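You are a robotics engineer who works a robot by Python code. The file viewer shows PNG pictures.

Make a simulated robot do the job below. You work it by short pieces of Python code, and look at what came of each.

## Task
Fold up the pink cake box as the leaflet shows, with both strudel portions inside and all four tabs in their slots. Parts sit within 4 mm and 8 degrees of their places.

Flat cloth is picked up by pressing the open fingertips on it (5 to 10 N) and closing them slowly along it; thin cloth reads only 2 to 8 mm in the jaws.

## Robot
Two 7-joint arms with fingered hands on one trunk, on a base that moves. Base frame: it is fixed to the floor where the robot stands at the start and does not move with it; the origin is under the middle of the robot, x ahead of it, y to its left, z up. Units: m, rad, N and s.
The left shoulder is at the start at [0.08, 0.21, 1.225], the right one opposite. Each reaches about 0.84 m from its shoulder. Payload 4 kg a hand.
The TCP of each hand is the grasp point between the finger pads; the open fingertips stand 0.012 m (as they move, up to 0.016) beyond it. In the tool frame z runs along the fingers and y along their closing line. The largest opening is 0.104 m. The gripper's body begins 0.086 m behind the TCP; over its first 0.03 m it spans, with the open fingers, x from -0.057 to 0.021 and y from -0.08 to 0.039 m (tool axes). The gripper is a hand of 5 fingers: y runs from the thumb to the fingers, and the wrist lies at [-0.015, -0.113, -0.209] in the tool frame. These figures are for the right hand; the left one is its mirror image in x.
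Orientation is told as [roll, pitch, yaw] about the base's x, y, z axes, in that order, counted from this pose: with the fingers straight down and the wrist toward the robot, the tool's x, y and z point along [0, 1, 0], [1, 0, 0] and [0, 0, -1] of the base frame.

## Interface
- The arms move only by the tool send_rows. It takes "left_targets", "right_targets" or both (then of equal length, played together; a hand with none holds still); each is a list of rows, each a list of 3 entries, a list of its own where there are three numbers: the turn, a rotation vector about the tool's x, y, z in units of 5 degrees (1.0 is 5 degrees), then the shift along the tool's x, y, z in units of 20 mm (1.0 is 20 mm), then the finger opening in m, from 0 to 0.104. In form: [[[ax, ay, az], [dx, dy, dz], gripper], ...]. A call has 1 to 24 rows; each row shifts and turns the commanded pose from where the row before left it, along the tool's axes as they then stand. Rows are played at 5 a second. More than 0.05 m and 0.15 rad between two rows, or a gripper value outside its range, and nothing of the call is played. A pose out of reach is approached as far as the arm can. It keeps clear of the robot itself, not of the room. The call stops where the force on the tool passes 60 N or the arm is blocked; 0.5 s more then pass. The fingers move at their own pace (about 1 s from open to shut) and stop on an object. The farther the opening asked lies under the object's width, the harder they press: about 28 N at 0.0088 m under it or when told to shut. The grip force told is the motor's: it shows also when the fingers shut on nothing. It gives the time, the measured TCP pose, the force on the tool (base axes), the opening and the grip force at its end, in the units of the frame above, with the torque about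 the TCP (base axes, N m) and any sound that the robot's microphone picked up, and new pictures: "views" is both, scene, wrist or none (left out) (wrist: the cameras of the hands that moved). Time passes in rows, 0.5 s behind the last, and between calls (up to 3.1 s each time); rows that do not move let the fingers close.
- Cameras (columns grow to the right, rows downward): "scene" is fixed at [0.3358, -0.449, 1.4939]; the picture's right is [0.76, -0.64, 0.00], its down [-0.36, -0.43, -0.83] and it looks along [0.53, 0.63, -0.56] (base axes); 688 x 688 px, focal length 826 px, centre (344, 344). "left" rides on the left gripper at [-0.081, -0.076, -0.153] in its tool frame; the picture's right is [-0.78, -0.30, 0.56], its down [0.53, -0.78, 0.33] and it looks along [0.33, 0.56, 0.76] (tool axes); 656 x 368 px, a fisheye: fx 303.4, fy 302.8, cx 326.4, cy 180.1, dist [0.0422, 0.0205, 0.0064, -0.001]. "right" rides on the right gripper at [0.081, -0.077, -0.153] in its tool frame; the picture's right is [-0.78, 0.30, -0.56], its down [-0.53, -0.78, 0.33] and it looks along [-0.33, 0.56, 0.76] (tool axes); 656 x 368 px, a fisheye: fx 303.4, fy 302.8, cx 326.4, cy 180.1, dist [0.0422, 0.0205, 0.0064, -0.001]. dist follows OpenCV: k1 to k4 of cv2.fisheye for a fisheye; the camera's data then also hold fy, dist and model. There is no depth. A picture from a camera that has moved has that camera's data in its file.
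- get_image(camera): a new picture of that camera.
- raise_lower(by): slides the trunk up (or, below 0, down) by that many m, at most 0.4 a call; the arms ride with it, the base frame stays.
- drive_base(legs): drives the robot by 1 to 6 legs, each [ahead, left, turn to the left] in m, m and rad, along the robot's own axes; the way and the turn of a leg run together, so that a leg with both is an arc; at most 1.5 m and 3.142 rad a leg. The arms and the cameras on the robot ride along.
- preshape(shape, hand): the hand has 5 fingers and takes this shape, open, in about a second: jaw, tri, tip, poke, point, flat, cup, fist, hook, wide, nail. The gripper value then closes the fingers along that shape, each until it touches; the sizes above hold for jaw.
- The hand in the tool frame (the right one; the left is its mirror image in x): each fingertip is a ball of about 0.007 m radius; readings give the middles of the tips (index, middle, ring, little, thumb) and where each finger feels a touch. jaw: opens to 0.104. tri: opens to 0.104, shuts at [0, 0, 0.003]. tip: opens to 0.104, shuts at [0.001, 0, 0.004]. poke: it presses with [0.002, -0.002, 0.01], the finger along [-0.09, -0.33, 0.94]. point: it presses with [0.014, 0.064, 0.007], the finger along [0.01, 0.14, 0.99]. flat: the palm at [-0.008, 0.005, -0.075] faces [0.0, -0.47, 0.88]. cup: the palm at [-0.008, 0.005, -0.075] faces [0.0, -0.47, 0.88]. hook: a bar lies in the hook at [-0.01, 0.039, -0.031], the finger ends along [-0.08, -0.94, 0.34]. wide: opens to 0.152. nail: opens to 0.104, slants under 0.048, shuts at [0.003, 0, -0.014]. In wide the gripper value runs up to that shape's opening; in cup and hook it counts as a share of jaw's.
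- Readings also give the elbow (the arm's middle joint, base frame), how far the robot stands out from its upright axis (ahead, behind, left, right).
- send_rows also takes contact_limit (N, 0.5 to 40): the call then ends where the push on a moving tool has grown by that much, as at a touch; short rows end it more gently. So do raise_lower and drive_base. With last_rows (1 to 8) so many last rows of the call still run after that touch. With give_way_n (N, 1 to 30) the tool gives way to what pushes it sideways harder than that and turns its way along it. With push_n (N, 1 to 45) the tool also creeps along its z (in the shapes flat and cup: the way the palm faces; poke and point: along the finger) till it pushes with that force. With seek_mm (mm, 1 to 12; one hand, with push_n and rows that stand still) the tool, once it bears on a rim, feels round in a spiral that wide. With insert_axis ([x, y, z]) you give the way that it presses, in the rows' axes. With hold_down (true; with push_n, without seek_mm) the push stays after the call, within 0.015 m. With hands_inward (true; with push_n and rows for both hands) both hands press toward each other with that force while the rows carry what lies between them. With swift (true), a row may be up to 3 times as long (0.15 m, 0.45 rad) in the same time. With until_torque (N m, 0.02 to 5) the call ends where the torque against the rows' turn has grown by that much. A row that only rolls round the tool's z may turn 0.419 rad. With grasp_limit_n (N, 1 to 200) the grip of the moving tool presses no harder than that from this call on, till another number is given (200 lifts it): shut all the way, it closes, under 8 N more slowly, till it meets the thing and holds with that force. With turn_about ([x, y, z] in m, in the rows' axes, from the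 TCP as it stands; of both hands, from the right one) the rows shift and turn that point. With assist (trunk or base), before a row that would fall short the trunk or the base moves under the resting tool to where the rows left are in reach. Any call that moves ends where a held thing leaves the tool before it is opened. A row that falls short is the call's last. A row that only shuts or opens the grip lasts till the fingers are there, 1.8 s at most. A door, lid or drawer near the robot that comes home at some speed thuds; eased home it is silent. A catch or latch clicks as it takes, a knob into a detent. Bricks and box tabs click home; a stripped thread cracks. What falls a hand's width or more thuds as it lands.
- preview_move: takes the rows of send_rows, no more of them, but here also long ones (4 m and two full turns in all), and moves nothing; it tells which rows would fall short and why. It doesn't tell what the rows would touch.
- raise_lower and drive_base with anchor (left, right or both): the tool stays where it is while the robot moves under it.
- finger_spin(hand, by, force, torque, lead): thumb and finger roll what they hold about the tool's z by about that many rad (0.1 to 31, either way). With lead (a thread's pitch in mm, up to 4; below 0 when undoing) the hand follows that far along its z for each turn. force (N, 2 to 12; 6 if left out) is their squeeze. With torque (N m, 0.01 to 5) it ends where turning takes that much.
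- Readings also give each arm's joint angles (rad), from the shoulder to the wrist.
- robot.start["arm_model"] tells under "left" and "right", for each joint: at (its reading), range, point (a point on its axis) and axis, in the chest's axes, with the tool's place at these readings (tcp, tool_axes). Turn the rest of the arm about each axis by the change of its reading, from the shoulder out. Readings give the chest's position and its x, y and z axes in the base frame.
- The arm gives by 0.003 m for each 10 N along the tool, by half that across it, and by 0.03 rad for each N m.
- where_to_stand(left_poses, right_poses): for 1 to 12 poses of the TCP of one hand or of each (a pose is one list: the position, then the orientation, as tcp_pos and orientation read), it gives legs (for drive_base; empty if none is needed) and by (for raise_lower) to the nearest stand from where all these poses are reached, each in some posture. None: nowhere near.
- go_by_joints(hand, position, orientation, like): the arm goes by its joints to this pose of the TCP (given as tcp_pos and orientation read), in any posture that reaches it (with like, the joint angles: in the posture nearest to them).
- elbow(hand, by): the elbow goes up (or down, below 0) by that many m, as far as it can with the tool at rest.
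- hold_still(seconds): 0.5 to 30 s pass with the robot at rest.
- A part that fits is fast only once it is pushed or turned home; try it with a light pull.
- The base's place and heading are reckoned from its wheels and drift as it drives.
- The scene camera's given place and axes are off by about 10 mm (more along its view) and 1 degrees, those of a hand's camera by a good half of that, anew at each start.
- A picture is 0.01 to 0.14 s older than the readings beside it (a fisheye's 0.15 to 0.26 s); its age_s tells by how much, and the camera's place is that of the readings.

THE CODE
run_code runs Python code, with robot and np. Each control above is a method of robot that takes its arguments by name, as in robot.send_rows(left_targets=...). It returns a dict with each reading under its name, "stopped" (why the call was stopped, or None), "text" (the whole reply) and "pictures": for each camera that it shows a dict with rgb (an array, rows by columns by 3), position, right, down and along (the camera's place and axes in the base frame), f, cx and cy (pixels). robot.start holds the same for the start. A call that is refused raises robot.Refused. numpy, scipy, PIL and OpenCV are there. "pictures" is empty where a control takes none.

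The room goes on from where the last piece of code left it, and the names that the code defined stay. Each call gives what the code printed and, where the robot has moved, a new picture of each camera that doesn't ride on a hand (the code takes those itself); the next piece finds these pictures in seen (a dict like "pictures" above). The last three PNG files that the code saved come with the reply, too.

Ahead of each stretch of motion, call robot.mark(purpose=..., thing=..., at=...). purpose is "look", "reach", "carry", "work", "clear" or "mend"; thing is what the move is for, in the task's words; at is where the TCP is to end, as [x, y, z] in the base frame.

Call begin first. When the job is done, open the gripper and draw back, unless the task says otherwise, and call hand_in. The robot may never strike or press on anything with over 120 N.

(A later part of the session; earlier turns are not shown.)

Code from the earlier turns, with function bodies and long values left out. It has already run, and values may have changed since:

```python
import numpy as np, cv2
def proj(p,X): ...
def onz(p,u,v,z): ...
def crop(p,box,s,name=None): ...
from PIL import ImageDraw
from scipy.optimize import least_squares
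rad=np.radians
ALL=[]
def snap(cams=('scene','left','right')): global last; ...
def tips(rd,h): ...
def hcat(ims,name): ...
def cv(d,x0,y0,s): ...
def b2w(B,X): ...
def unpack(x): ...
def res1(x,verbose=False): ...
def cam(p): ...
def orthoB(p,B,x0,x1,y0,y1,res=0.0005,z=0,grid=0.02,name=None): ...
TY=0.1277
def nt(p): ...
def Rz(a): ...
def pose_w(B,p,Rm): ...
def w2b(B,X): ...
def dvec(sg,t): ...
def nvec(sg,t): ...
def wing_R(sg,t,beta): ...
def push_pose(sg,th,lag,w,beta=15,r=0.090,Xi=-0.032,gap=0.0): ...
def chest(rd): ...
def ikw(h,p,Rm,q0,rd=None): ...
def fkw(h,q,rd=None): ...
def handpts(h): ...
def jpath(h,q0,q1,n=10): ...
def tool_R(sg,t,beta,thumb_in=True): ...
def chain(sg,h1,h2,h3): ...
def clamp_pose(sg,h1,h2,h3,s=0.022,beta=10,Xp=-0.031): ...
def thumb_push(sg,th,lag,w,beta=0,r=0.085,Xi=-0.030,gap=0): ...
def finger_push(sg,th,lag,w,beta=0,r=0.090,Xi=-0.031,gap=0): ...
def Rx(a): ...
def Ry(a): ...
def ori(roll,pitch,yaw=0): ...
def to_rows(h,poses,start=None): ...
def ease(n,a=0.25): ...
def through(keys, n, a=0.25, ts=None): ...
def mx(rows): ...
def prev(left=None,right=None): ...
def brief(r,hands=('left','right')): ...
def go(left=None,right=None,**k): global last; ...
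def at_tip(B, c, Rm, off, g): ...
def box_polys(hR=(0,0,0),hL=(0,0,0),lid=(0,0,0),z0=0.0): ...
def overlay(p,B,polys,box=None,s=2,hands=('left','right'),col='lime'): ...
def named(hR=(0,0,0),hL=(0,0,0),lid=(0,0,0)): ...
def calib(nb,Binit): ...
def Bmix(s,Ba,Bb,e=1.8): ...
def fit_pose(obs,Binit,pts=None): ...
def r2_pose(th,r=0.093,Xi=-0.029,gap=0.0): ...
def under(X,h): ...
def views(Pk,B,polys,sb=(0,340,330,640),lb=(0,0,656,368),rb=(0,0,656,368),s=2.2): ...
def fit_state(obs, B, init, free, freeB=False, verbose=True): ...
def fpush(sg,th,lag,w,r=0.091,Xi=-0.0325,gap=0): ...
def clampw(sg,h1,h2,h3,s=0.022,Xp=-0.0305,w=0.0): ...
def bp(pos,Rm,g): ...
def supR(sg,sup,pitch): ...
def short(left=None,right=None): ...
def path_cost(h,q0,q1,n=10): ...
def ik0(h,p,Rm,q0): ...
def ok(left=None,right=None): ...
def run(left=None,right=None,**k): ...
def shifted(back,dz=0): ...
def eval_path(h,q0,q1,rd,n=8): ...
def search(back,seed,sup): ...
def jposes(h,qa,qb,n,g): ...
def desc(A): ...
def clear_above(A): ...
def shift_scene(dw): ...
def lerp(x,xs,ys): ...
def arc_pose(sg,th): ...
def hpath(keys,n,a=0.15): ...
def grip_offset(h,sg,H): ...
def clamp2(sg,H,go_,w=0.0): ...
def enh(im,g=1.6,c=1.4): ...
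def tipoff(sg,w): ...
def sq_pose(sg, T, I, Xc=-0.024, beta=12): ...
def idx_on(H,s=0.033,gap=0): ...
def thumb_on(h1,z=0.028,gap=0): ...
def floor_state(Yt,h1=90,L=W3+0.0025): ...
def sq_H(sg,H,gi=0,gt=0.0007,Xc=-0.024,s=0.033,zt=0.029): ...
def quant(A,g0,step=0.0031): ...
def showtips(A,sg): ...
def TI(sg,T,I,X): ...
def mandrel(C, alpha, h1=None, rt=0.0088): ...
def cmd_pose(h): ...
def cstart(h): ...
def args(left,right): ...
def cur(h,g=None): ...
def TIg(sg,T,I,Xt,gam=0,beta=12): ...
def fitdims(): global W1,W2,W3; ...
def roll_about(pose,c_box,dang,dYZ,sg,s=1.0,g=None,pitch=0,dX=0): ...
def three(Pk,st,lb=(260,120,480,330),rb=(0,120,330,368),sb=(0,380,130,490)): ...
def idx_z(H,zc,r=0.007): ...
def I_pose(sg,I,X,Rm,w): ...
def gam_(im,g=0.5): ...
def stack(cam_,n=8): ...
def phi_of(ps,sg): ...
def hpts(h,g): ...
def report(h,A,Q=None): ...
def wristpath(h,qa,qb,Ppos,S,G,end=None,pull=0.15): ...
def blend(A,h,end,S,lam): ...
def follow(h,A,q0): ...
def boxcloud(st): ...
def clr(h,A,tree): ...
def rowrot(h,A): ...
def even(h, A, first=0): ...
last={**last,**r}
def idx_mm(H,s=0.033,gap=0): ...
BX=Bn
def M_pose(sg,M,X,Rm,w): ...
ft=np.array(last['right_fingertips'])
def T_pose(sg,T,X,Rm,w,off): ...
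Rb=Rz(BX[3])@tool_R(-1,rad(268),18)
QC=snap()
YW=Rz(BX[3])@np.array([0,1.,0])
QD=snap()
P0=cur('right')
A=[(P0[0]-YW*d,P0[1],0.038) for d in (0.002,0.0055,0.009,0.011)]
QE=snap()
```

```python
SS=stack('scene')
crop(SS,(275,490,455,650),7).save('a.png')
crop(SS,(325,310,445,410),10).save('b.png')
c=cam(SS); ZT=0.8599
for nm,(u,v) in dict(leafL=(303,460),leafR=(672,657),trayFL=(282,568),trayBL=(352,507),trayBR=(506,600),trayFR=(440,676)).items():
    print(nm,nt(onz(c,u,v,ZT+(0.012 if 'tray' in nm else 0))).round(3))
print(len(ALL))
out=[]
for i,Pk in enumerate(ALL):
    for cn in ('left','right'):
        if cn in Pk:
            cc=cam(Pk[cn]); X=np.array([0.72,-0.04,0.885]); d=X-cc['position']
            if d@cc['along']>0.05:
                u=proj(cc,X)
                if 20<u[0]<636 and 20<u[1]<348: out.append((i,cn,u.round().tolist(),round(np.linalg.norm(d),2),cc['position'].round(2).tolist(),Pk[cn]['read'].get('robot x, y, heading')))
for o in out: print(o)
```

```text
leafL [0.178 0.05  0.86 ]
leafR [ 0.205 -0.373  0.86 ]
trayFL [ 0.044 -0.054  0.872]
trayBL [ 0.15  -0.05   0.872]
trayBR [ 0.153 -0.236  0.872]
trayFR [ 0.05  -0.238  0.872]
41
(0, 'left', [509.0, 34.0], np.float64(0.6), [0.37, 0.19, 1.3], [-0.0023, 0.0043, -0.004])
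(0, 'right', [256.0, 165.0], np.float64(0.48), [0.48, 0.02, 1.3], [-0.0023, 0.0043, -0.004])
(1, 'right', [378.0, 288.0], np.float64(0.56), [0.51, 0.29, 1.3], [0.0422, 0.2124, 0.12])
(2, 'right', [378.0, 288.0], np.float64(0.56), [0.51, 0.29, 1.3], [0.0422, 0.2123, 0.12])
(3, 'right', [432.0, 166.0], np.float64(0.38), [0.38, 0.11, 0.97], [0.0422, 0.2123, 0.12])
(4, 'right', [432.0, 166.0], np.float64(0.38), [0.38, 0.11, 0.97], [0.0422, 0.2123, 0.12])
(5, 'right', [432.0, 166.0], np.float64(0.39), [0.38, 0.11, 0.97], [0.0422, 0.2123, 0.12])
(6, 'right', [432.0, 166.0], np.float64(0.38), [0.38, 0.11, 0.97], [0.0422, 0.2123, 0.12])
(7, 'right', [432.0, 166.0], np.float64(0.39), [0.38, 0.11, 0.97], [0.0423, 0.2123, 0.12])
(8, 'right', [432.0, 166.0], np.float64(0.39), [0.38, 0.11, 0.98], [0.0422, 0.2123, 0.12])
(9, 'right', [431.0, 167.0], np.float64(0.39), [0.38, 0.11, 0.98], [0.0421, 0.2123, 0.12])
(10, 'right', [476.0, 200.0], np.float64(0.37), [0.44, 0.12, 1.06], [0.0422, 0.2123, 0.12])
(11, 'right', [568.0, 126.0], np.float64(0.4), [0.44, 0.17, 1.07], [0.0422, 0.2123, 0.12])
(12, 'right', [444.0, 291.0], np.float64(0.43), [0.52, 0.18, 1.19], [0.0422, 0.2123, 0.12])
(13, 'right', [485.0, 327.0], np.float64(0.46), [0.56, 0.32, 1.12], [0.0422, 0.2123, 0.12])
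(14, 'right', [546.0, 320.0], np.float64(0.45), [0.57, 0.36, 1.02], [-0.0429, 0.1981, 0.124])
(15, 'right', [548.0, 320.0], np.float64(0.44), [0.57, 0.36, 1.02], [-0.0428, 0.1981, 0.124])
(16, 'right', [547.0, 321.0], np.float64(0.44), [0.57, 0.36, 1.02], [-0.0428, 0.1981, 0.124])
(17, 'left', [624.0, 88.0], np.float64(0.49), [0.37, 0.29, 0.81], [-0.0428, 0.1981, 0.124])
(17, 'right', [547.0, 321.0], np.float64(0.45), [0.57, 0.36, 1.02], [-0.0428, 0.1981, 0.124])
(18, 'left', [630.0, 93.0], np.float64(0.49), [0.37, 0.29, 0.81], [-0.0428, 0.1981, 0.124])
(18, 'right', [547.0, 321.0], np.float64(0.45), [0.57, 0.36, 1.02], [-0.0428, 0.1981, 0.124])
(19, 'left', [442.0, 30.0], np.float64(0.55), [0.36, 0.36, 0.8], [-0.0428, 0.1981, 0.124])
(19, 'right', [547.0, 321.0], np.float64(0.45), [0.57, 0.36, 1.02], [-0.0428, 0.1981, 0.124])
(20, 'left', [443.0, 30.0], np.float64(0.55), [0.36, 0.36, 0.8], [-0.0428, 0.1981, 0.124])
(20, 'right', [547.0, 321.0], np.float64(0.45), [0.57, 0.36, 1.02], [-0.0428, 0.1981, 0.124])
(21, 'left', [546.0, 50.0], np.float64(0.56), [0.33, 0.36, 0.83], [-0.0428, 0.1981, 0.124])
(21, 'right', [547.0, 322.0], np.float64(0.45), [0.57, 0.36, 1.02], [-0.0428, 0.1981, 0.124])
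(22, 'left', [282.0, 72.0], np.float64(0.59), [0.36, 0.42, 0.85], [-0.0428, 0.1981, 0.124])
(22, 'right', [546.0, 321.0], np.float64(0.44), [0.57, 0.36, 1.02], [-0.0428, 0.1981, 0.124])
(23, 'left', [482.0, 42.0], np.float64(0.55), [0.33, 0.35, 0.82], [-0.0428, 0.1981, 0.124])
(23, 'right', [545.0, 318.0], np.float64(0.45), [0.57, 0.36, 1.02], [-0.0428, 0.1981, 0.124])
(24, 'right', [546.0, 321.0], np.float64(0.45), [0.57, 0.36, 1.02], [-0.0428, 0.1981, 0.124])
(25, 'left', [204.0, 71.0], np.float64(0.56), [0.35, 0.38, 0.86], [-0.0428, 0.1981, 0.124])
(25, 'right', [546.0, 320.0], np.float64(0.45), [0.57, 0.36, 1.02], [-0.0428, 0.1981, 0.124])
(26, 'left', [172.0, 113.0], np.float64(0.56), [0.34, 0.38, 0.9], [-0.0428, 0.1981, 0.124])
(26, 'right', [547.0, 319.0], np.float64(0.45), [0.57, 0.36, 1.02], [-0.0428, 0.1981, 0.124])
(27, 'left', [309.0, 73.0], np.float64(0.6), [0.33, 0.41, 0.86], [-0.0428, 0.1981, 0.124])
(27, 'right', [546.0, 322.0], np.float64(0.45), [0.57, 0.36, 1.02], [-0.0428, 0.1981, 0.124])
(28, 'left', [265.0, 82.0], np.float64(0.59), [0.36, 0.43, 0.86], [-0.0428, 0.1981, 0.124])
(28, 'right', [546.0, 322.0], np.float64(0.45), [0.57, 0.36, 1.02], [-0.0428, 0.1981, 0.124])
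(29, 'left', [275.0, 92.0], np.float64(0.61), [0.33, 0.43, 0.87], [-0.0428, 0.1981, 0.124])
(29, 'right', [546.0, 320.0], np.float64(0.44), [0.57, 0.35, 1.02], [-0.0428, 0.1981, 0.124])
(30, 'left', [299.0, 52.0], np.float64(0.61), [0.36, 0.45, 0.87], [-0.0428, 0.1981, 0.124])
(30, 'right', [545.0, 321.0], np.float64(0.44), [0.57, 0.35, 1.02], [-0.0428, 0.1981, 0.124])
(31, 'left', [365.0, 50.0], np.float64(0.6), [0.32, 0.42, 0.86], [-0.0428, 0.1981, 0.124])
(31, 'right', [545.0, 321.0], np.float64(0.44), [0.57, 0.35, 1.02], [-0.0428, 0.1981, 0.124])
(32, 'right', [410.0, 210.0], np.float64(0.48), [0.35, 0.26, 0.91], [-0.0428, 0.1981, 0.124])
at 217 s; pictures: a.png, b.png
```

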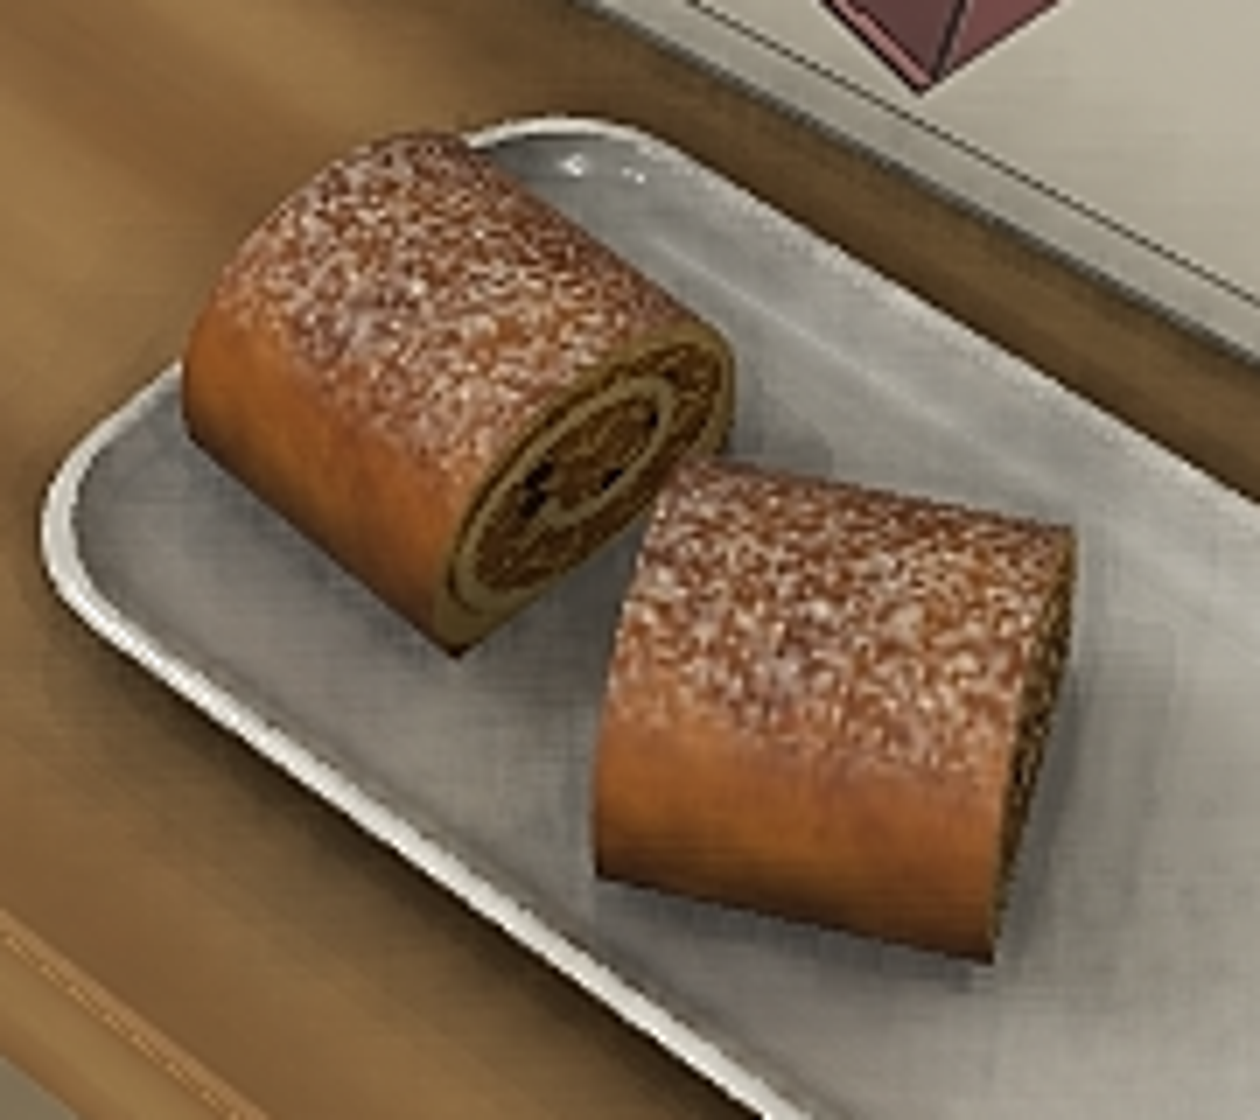

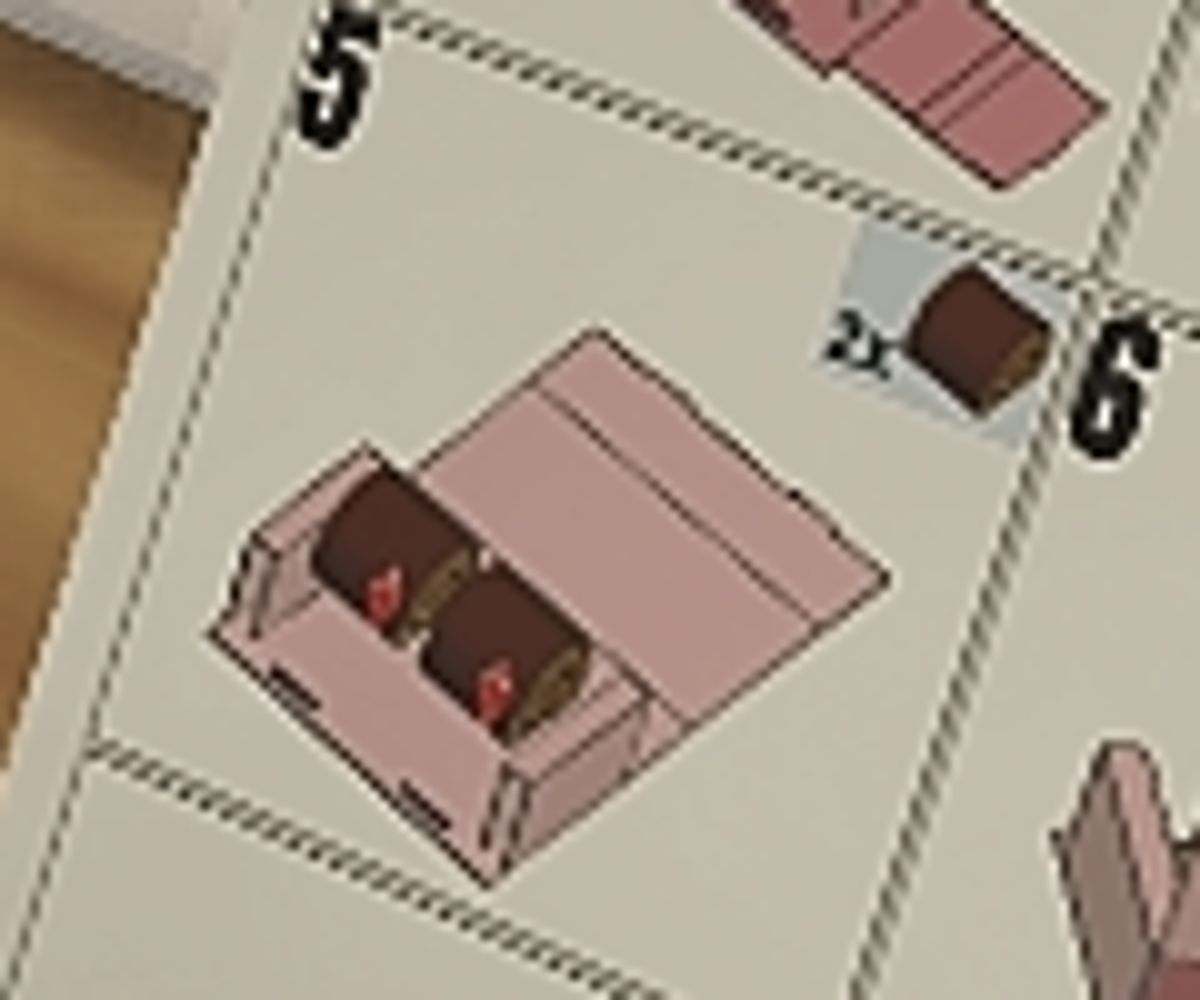

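```python
import cv2
zt=ZT+0.003
A1,A2=onz(c,275+190/7,490+440/7,zt),onz(c,275+458/7,490+660/7,zt); B1,B2=onz(c,275+597/7,490+878/7,zt),onz(c,275+993/7,490+965/7,zt)
for p,q in ((A1,A2),(B1,B2)): print(nt(p).round(4),nt(q).round(4),np.linalg.norm(p-q).round(4),np.degrees(np.arctan2(*(p-q)[1::-1])-np.pi/2-TY).round(1))
def strudel_pts(L,Wd,H,e=2.6,n=25):
    a=np.linspace(0,np.pi,n); x=Wd/2*np.sign(np.cos(a))*np.abs(np.cos(a))**(2/e); z=H*np.abs(np.sin(a))**(2/e)
    return np.stack([x,np.full(n,L/2),z],1),np.stack([x,np.full(n,-L/2),z],1)
def draw_strudel(im,p,Bs,dims,box,s,col='cyan'):
    d=ImageDraw.Draw(im); cc=cam(p); a,b=strudel_pts(*dims)
    ua=(proj(cc,b2w(Bs,a))-box[:2])*s; ub=(proj(cc,b2w(Bs,b))-box[:2])*s
    for u in (ua,ub): d.line([tuple(x) for x in np.vstack([u,u[:1]])],fill=col)
    for i in (0,len(a)//2,len(a)-1): d.line([tuple(ua[i]),tuple(ub[i])],fill=col)
    return im
def from_front(p,q,Wd):
    yaw=np.arctan2(*(p-q)[1::-1])-np.pi/2; m=(p+q)/2+Wd/2*np.array([np.cos(yaw),np.sin(yaw),0]); return np.r_[m,yaw]
DIM=(0.054,0.054,0.038)
SA=from_front(A1,A2,DIM[1]); SB=from_front(B1,B2,DIM[1])
bx=(275,490,455,650); im=crop(SS,bx,7)
for S_ in (SA,SB): draw_strudel(im,SS,S_,DIM,np.array(bx),7)
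im.save('a.png')
p=ALL[0]['right']; bx=(206,115,306,215); im=crop(p,bx,9)
for S_ in (SA,SB): draw_strudel(im,p,S_,DIM,np.array(bx),9)
p2=ALL[10]['right']; bx2=(426,150,526,250); im2=crop(p2,bx2,9)
for S_ in (SA,SB): draw_strudel(im2,p2,S_,DIM,np.array(bx2),9)
hcat([im,im2],'b.png')
src=np.float32([[380,233],[546,286],[487,456],[329,386]])
crop(SS,(300,200,688,500),4).save('c.png')
```

```text
[ 0.0761 -0.0488  0.8629] [ 0.072  -0.104   0.8629] 0.0553 -4.3
[ 0.0573 -0.1419  0.8629] [ 0.0807 -0.1892  0.8629] 0.0527 26.4
at 217 s; pictures: a.png, b.png, c.png
```

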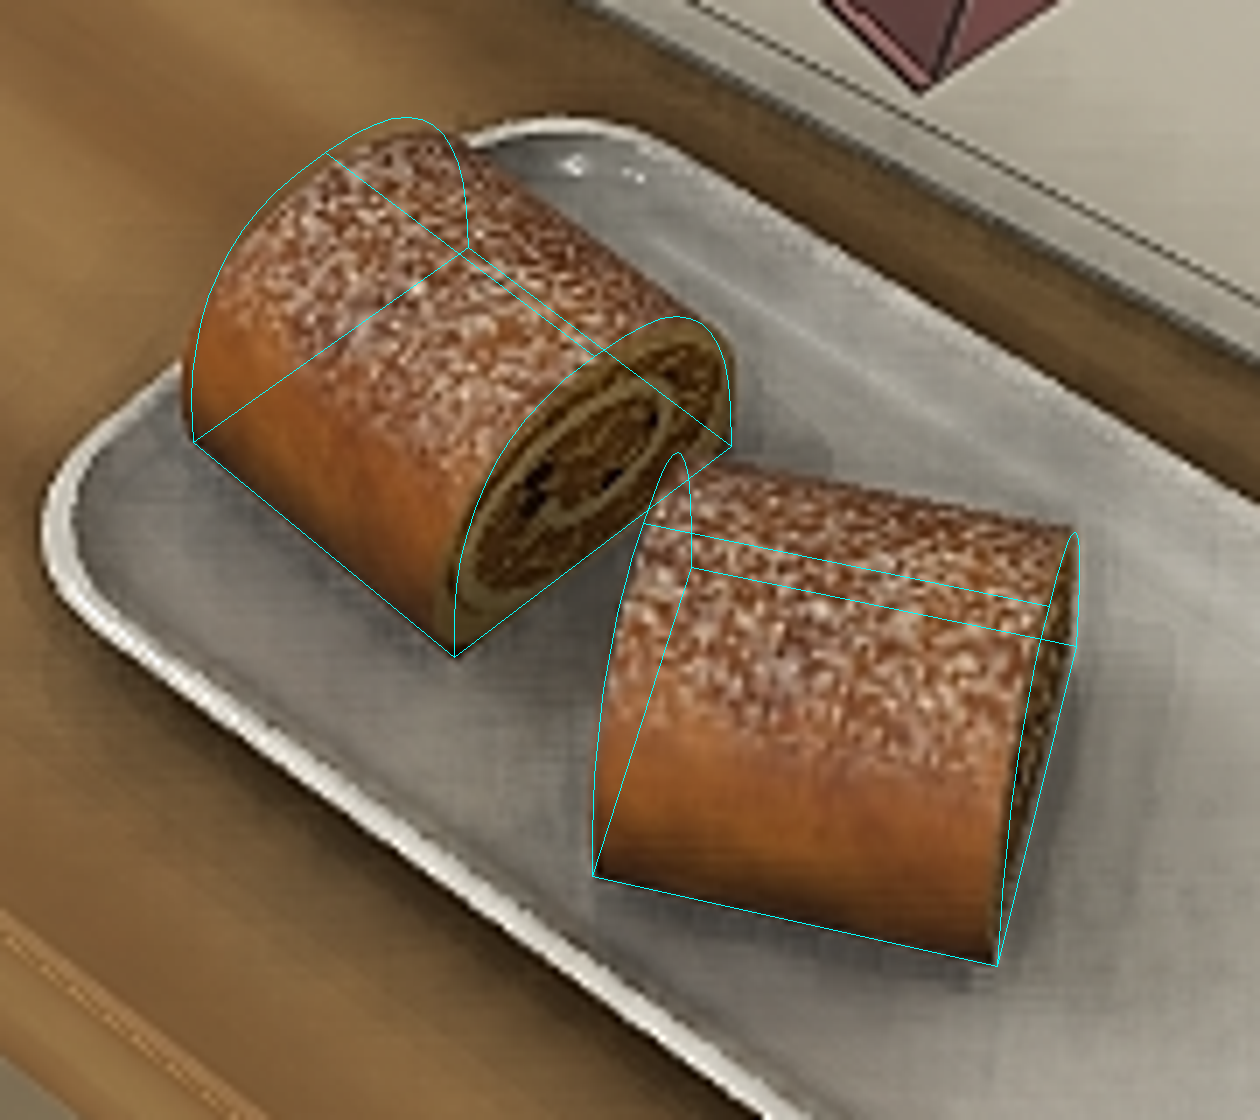

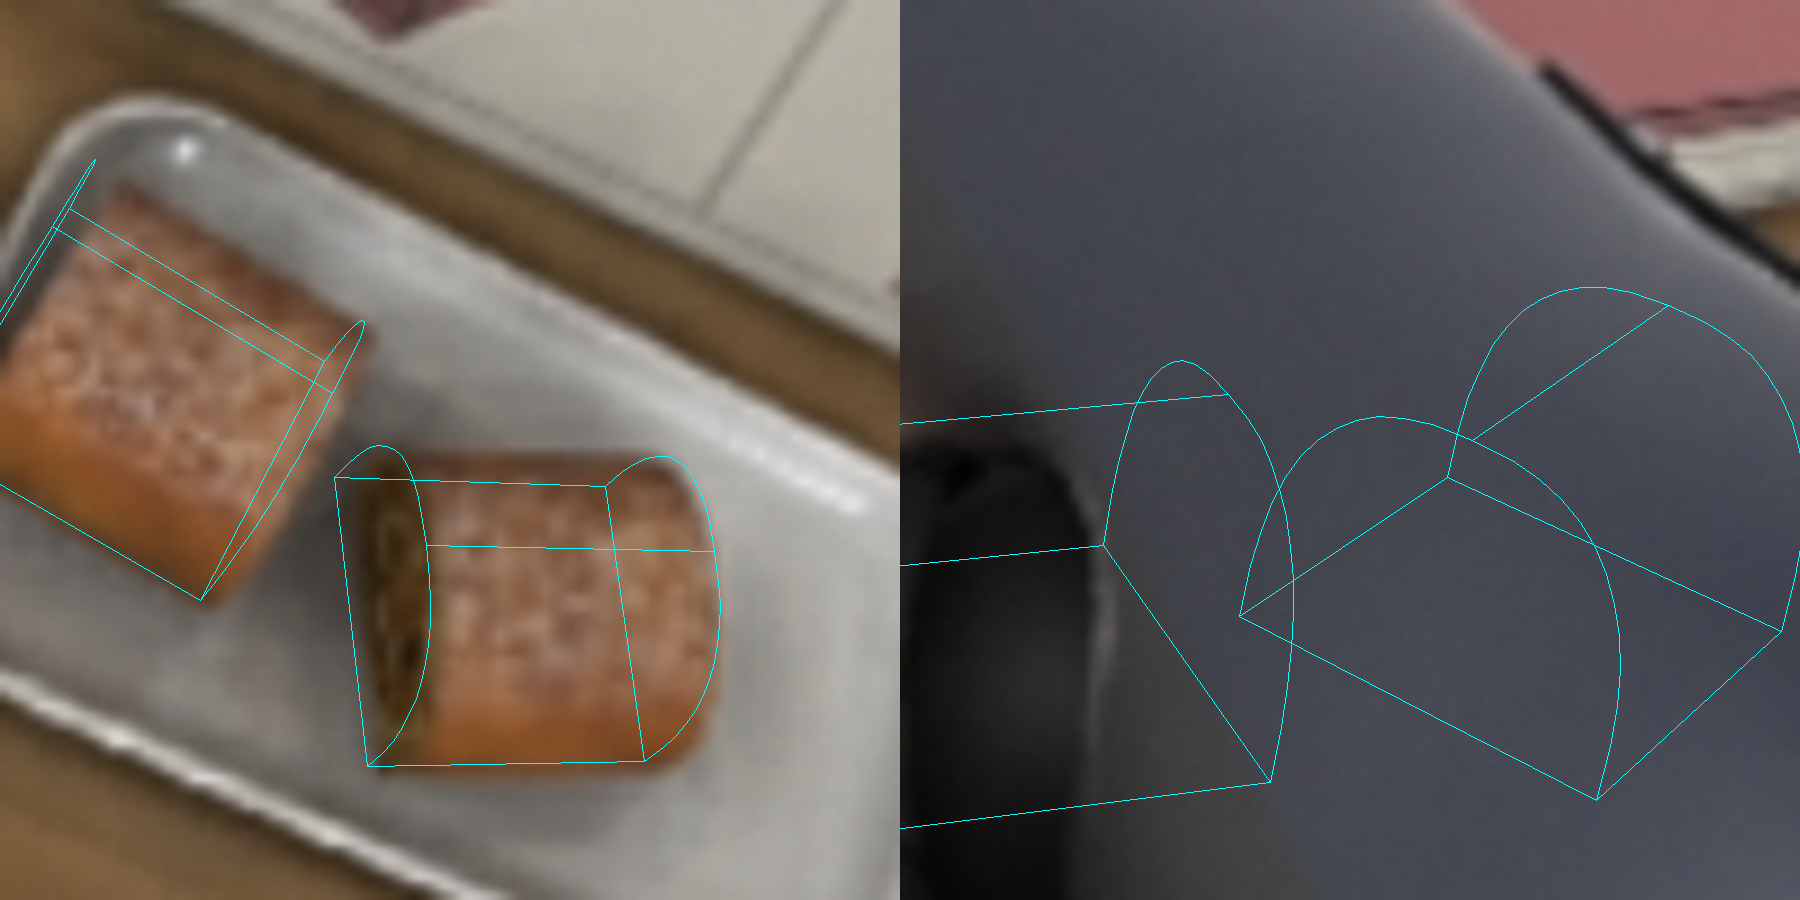

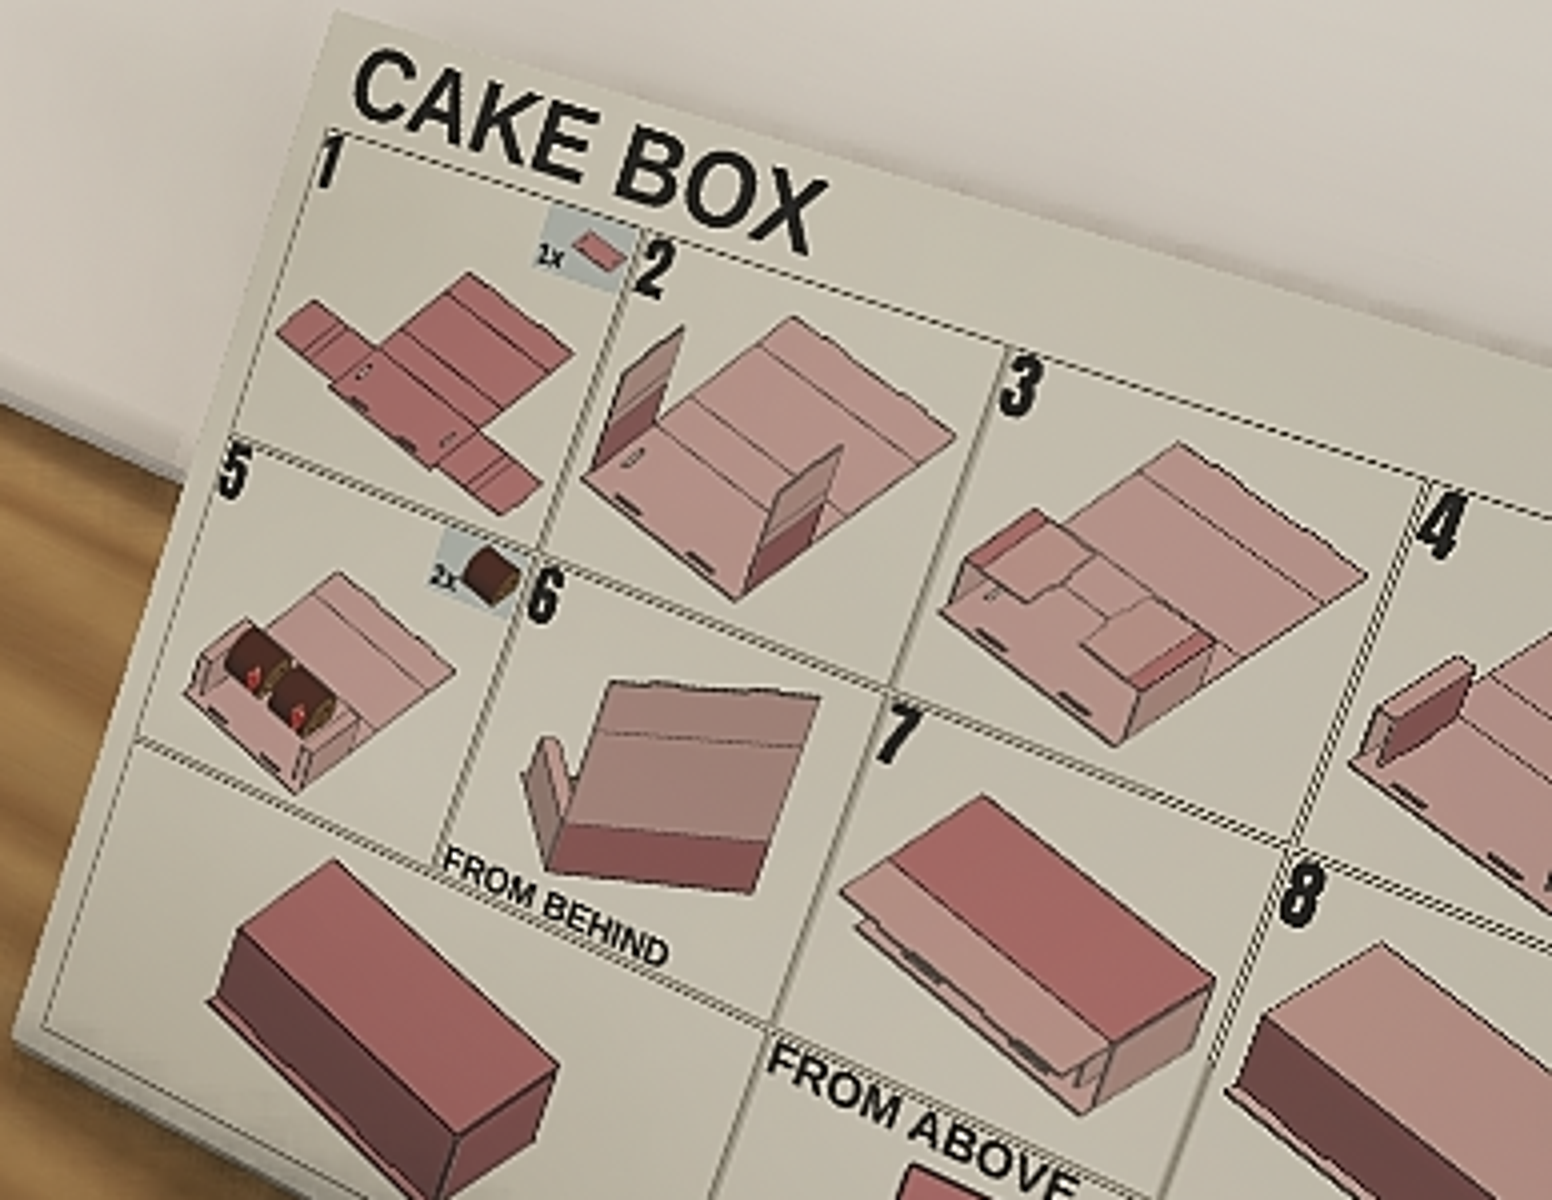

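```python
pts=named(hR=(90,90,90),hL=(90,90,90))
o5=dict(lipL=(208,632),lipR=(487,888),l3L=(596,328),l3R=(890,577),l2L=(537,378),l2R=(817,622),l1R=(690,722),l1L=(412,470),w1fR=(525,792),w2fR=(503,770),w0fR=(505,868),w1bR=(652,700),w0bR=(637,770),w1fL=(250,537),w2fL=(272,548),w1bL=(367,447),w3fL=(258,635),fL=(295,688),fR=(425,810))
X5=np.array([pts[k] for k in o5])*10; U5=np.array(list(o5.values()))/1000
def pj(m,X): M=np.r_[m,1].reshape(3,4); h=np.c_[X,np.ones(len(X))]@M.T; return h[:,:2]/h[:,2:]
m0=np.r_[np.linalg.lstsq(np.c_[X5,np.ones(len(X5))],U5,rcond=None)[0].T.ravel(),0,0,0]
s=least_squares(lambda m:(pj(m,X5)-U5).ravel(),m0); print('rms px',s.fun.std()*100)
US=np.array([(312,562),(402,643),(420,652),(507,742)])/1000
for Xf in (-0.030,-0.026,-0.022):
    f=lambda x:(pj(s.x,np.c_[np.full(4,Xf),x[:4],np.full(4,x[4])]*10)-US).ravel()
    z=least_squares(f,[0.06,0,0,-0.06,0.03]); print(Xf,(z.x*1000).round(1),round(z.fun.std()*100,2))
```

```text
rms px 0.4031467204368547
-0.03 [ 55.5   1.4  -7.2 -61.7  47.1] 0.22
-0.026 [ 57.7   3.5  -5.1 -59.7  43. ] 0.22
-0.022 [ 59.9   5.5  -3.1 -57.7  38.8] 0.22
at 217 s; pictures: none, as the robot has not moved
```

```python
P0=cur('right'); ft=np.array(last['right_fingertips']); w=0.038
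Rp=Rz(BX[3])@tool_R(-1,rad(260.5),14)
mid=(ft[0]+ft[4])/2
print((Rz(-BX[3])@Rp@(ft[0]-ft[4])*1000).round(1))
def mp(X,Y,Z,Rm): return (b2w(BX,np.array([X,Y,Z])/1000)-Rm@mid,Rm,w)
c0=w2b(BX,P0[0]+P0[1]@mid)*1000; print(c0)
keys=[P0,mp(-60,c0[1]+2,c0[2]-2,P0[1]),mp(-74,-40,10,Rp),mp(-72,-2,0,Rp),mp(-62,0,-0.3,Rp),mp(-42,0,-0.3,Rp)]
AR=through(keys,18,a=0.15,ts=[0,0.2,0.38,0.6,0.72,1])
L0=cur('left')
AL=through([L0,(L0[0]+[0,0,0.03],L0[1],0.104),bp([0.06,0.075,0.10],ori(0,8),0.104)],12,a=0.2)
AL=AL+[AL[-1]]*(18-len(AL))
showtips(AR,-1); print(short(left=AL,right=AR))
```

```text
[-1.3 50.2  1.3]
[-24.15538143 -70.8937602   26.97091189]
[[-30.0, -47.0, 24.0], [-24.0, -47.0, 40.0], [-29.0, -99.0, 31.0]] 0.038
[[-39.0, -47.0, 23.0], [-33.0, -47.0, 40.0], [-38.0, -99.0, 30.0]] 0.038
[[-50.0, -46.0, 23.0], [-45.0, -46.0, 40.0], [-49.0, -98.0, 30.0]] 0.038
[[-59.0, -45.0, 22.0], [-54.0, -45.0, 39.0], [-59.0, -97.0, 29.0]] 0.038
[[-67.0, -40.0, 20.0], [-61.0, -41.0, 37.0], [-66.0, -93.0, 25.0]] 0.038
[[-72.0, -29.0, 15.0], [-67.0, -30.0, 32.0], [-72.0, -81.0, 17.0]] 0.038
[[-75.0, -16.0, 10.0], [-70.0, -19.0, 27.0], [-74.0, -69.0, 10.0]] 0.038
[[-74.0, -5.0, 6.0], [-70.0, -7.0, 23.0], [-74.0, -57.0, 6.0]] 0.038
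[[-73.0, 9.0, 3.0], [-69.0, 6.0, 20.0], [-73.0, -44.0, 3.0]] 0.038
[[-73.0, 19.0, 0.0], [-68.0, 17.0, 17.0], [-73.0, -33.0, 0.0]] 0.038
[[-72.0, 23.0, -0.0], [-67.0, 21.0, 17.0], [-72.0, -29.0, -0.0]] 0.038
[[-66.0, 24.0, -0.0], [-61.0, 22.0, 17.0], [-66.0, -28.0, -0.0]] 0.038
[[-60.0, 24.0, -0.0], [-56.0, 22.0, 17.0], [-60.0, -28.0, -0.0]] 0.038
[[-56.0, 25.0, -0.0], [-51.0, 22.0, 17.0], [-56.0, -28.0, -0.0]] 0.038
[[-51.0, 25.0, -0.0], [-47.0, 22.0, 17.0], [-51.0, -28.0, -0.0]] 0.038
[[-47.0, 25.0, -0.0], [-42.0, 22.0, 17.0], [-47.0, -28.0, -0.0]] 0.038
[[-44.0, 24.0, -0.0], [-40.0, 22.0, 17.0], [-44.0, -28.0, -0.0]] 0.038
[[-43.0, 24.0, -0.0], [-38.0, 22.0, 17.0], [-42.0, -28.0, -0.0]] 0.038
(['every row is in reach'], {'left_targets': (np.float64(0.0149), np.float64(0.011)), 'right_targets': (np.float64(0.0142), np.float64(0.053))})
at 217 s; pictures: scene
```

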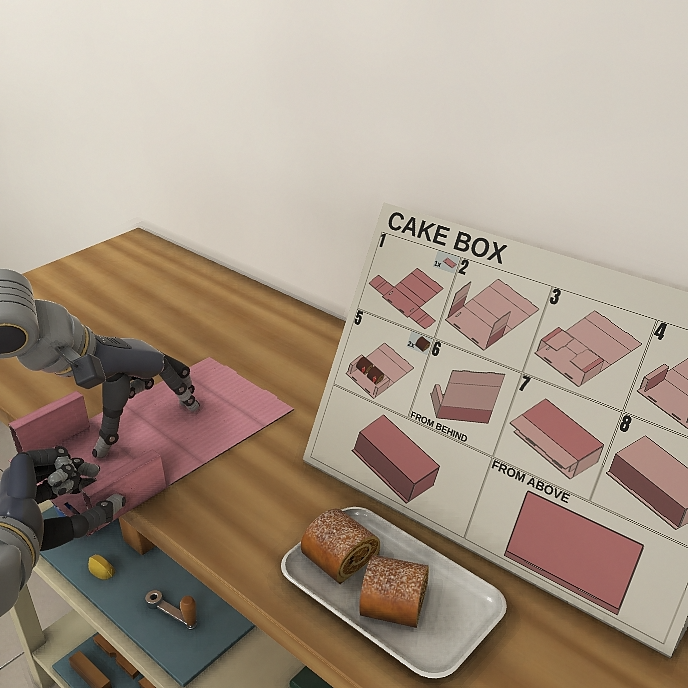

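```python
robot.mark(purpose='work',thing='cake box (push it further onto the table)',at=AR[-1][0].tolist())
r=run(left=AL,right=AR)
print((w2b(BX,tips(last,'right'))*1000).round(1)[[0,1,4]].tolist())
QF=snap(); Bp=BX.copy(); Bp[:3]=b2w(BX,[0.019,0.001,0]); DONE=dict(hR=(90,90,88.5),hL=(90,90,88.5))
views(QF,Bp,box_polys(**DONE))
```

```text
left miss mm [0.6 1.  1.6] deg [0.  1.1 0.2]
  right miss mm [ 1.   1.7 -1.6] deg [-0.1 -0.2 -0.3]
t 221.5 stopped: None
  left nt [0.0708 0.2902 0.963 ] F [0.5, 0.6, -0.3] T [0.01, -0.02, -0.02] w 0.1037 grip 0.1 q [0.08, 0.93, -0.569, 1.14, 0.157, -1.243, 0.436]
  right nt [-0.0356  0.217   0.8643] F [-0.8, -0.2, -0.4] T [0.03, 0.03, -0.03] w 0.0378 grip 0.1 q [-1.276, 0.866, 2.004, 1.342, -2.286, 1.065, -0.222]
  > left joints allow a turn about the tool's z of: [1.571, -1.396]
  > right joints allow a turn about the tool's z of: [6.283, -0.698]
[[-41.4, 26.6, -1.2], [-37.1, 23.5, 15.3], [-40.3, -27.5, -2.1]]
at 222 s; pictures: scene, a.png, b.png, c.png
```

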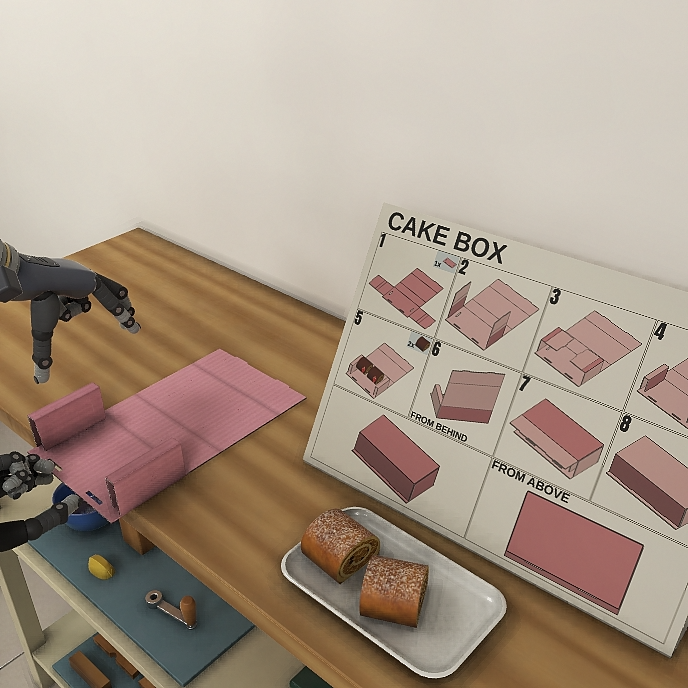

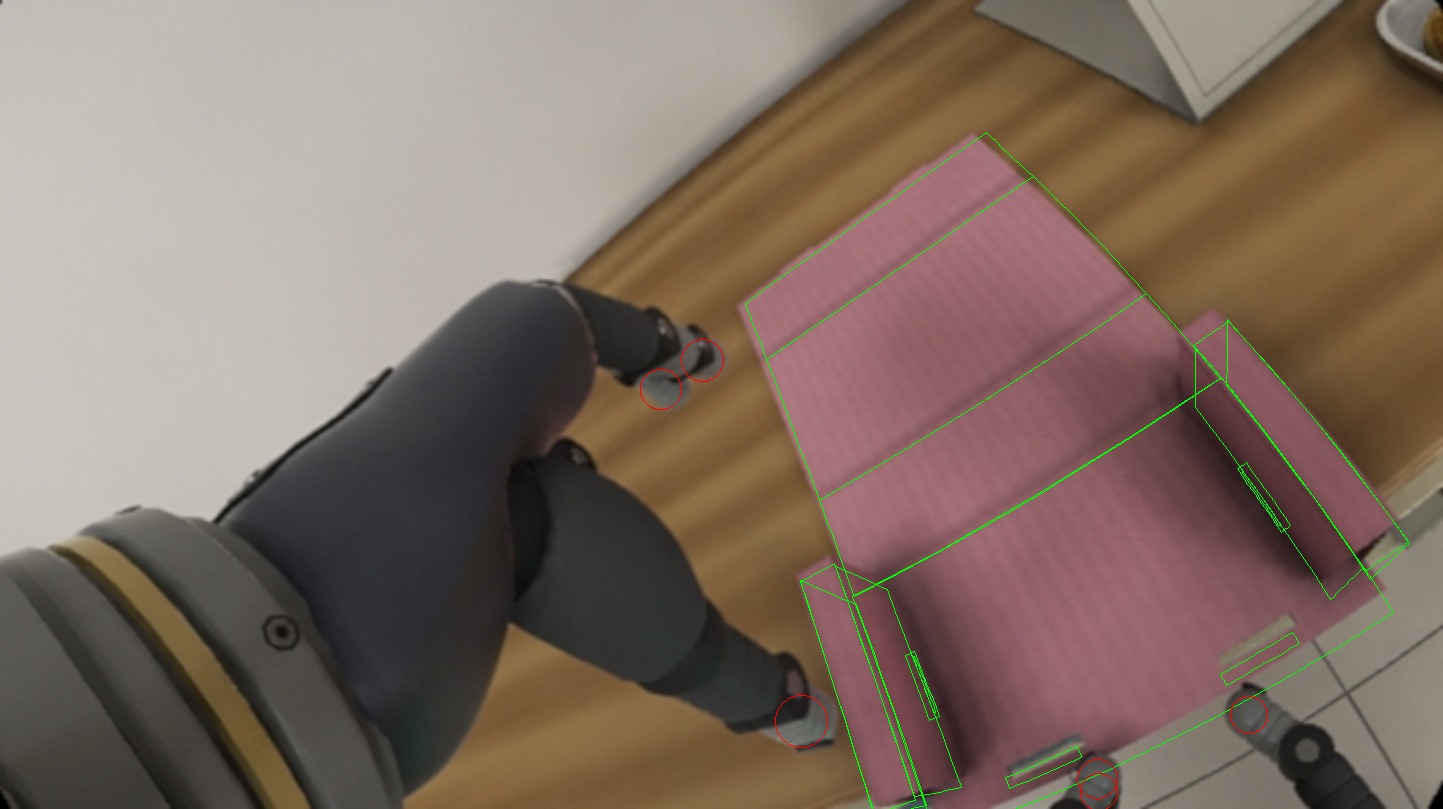

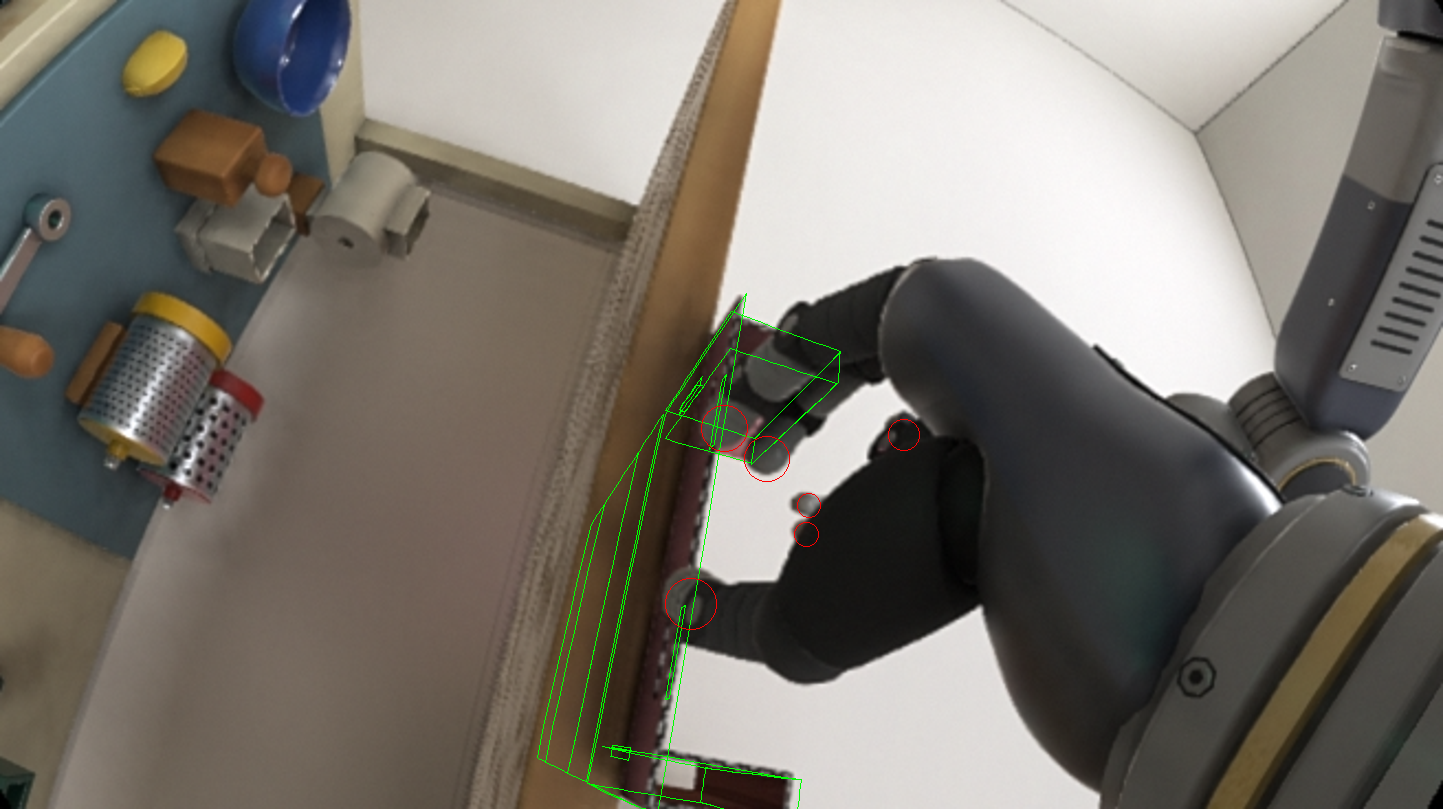

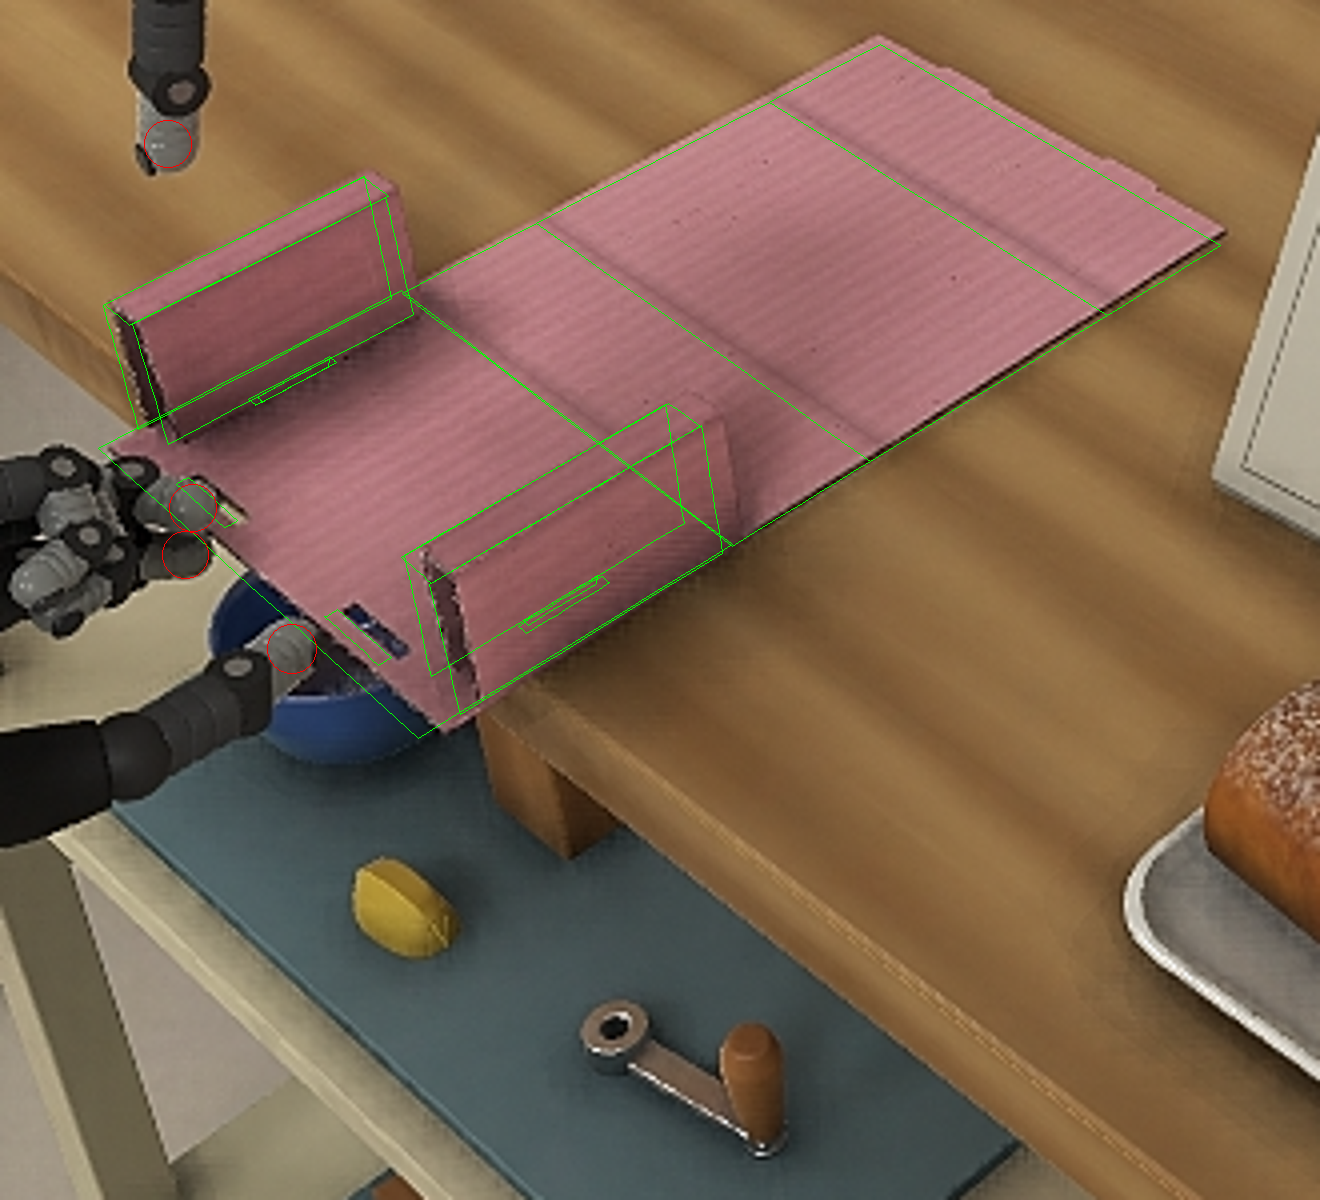

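```python
obsF=[(QF['scene'],cv(dict(lipR=(442,733),fR=(377,631),l3L=(879,35),l3R=(1226,231),w1bR=(718,407),w1fR=(448,573),w1bL=(377,171),w1fL=(111,300),w2fL=(138,321),w3fL=(178,444)),0,340,4)),
      (QF['left'],cv(dict(l3R=(972,133),l3L=(738,308),lipR=(1383,590),fR=(1257,643),fL=(1045,758),w1bL=(797,577),w1bR=(1214,308),w1fR=(1397,521),w3fR=(1322,578)),0,0,2.2))]
stF,Bn=fit_state(obsF,Bp,DONE,['hL','hR'],freeB=True); BX=Bn
three(QF,DONE,lb=(320,40,656,368),sb=(0,340,320,540))
print('edge in box X at Y=+-70:',[round(brentq(lambda x: nt(b2w(BX,[x,y,0]))[0]+0.002,-0.1,0.1)*1000,1) for y in (-0.07,0,0.07)] if 'brentq' in dir() else nt(b2w(BX,[-0.055,0,0])))
```

```text
{'hL': [89.2, 91.1, 87.4], 'hR': [90.9, 34.8, 131.5]} sd [ 0.7  4.1  3.4  0.5 32.8 21.7] rms 0.85 B [0.0309 0.216  0.8614] -0.67
edge in box X at Y=+-70: [-0.02409786  0.21665173  0.86142029]
at 222 s; pictures: a.png, b.png, c.png
```

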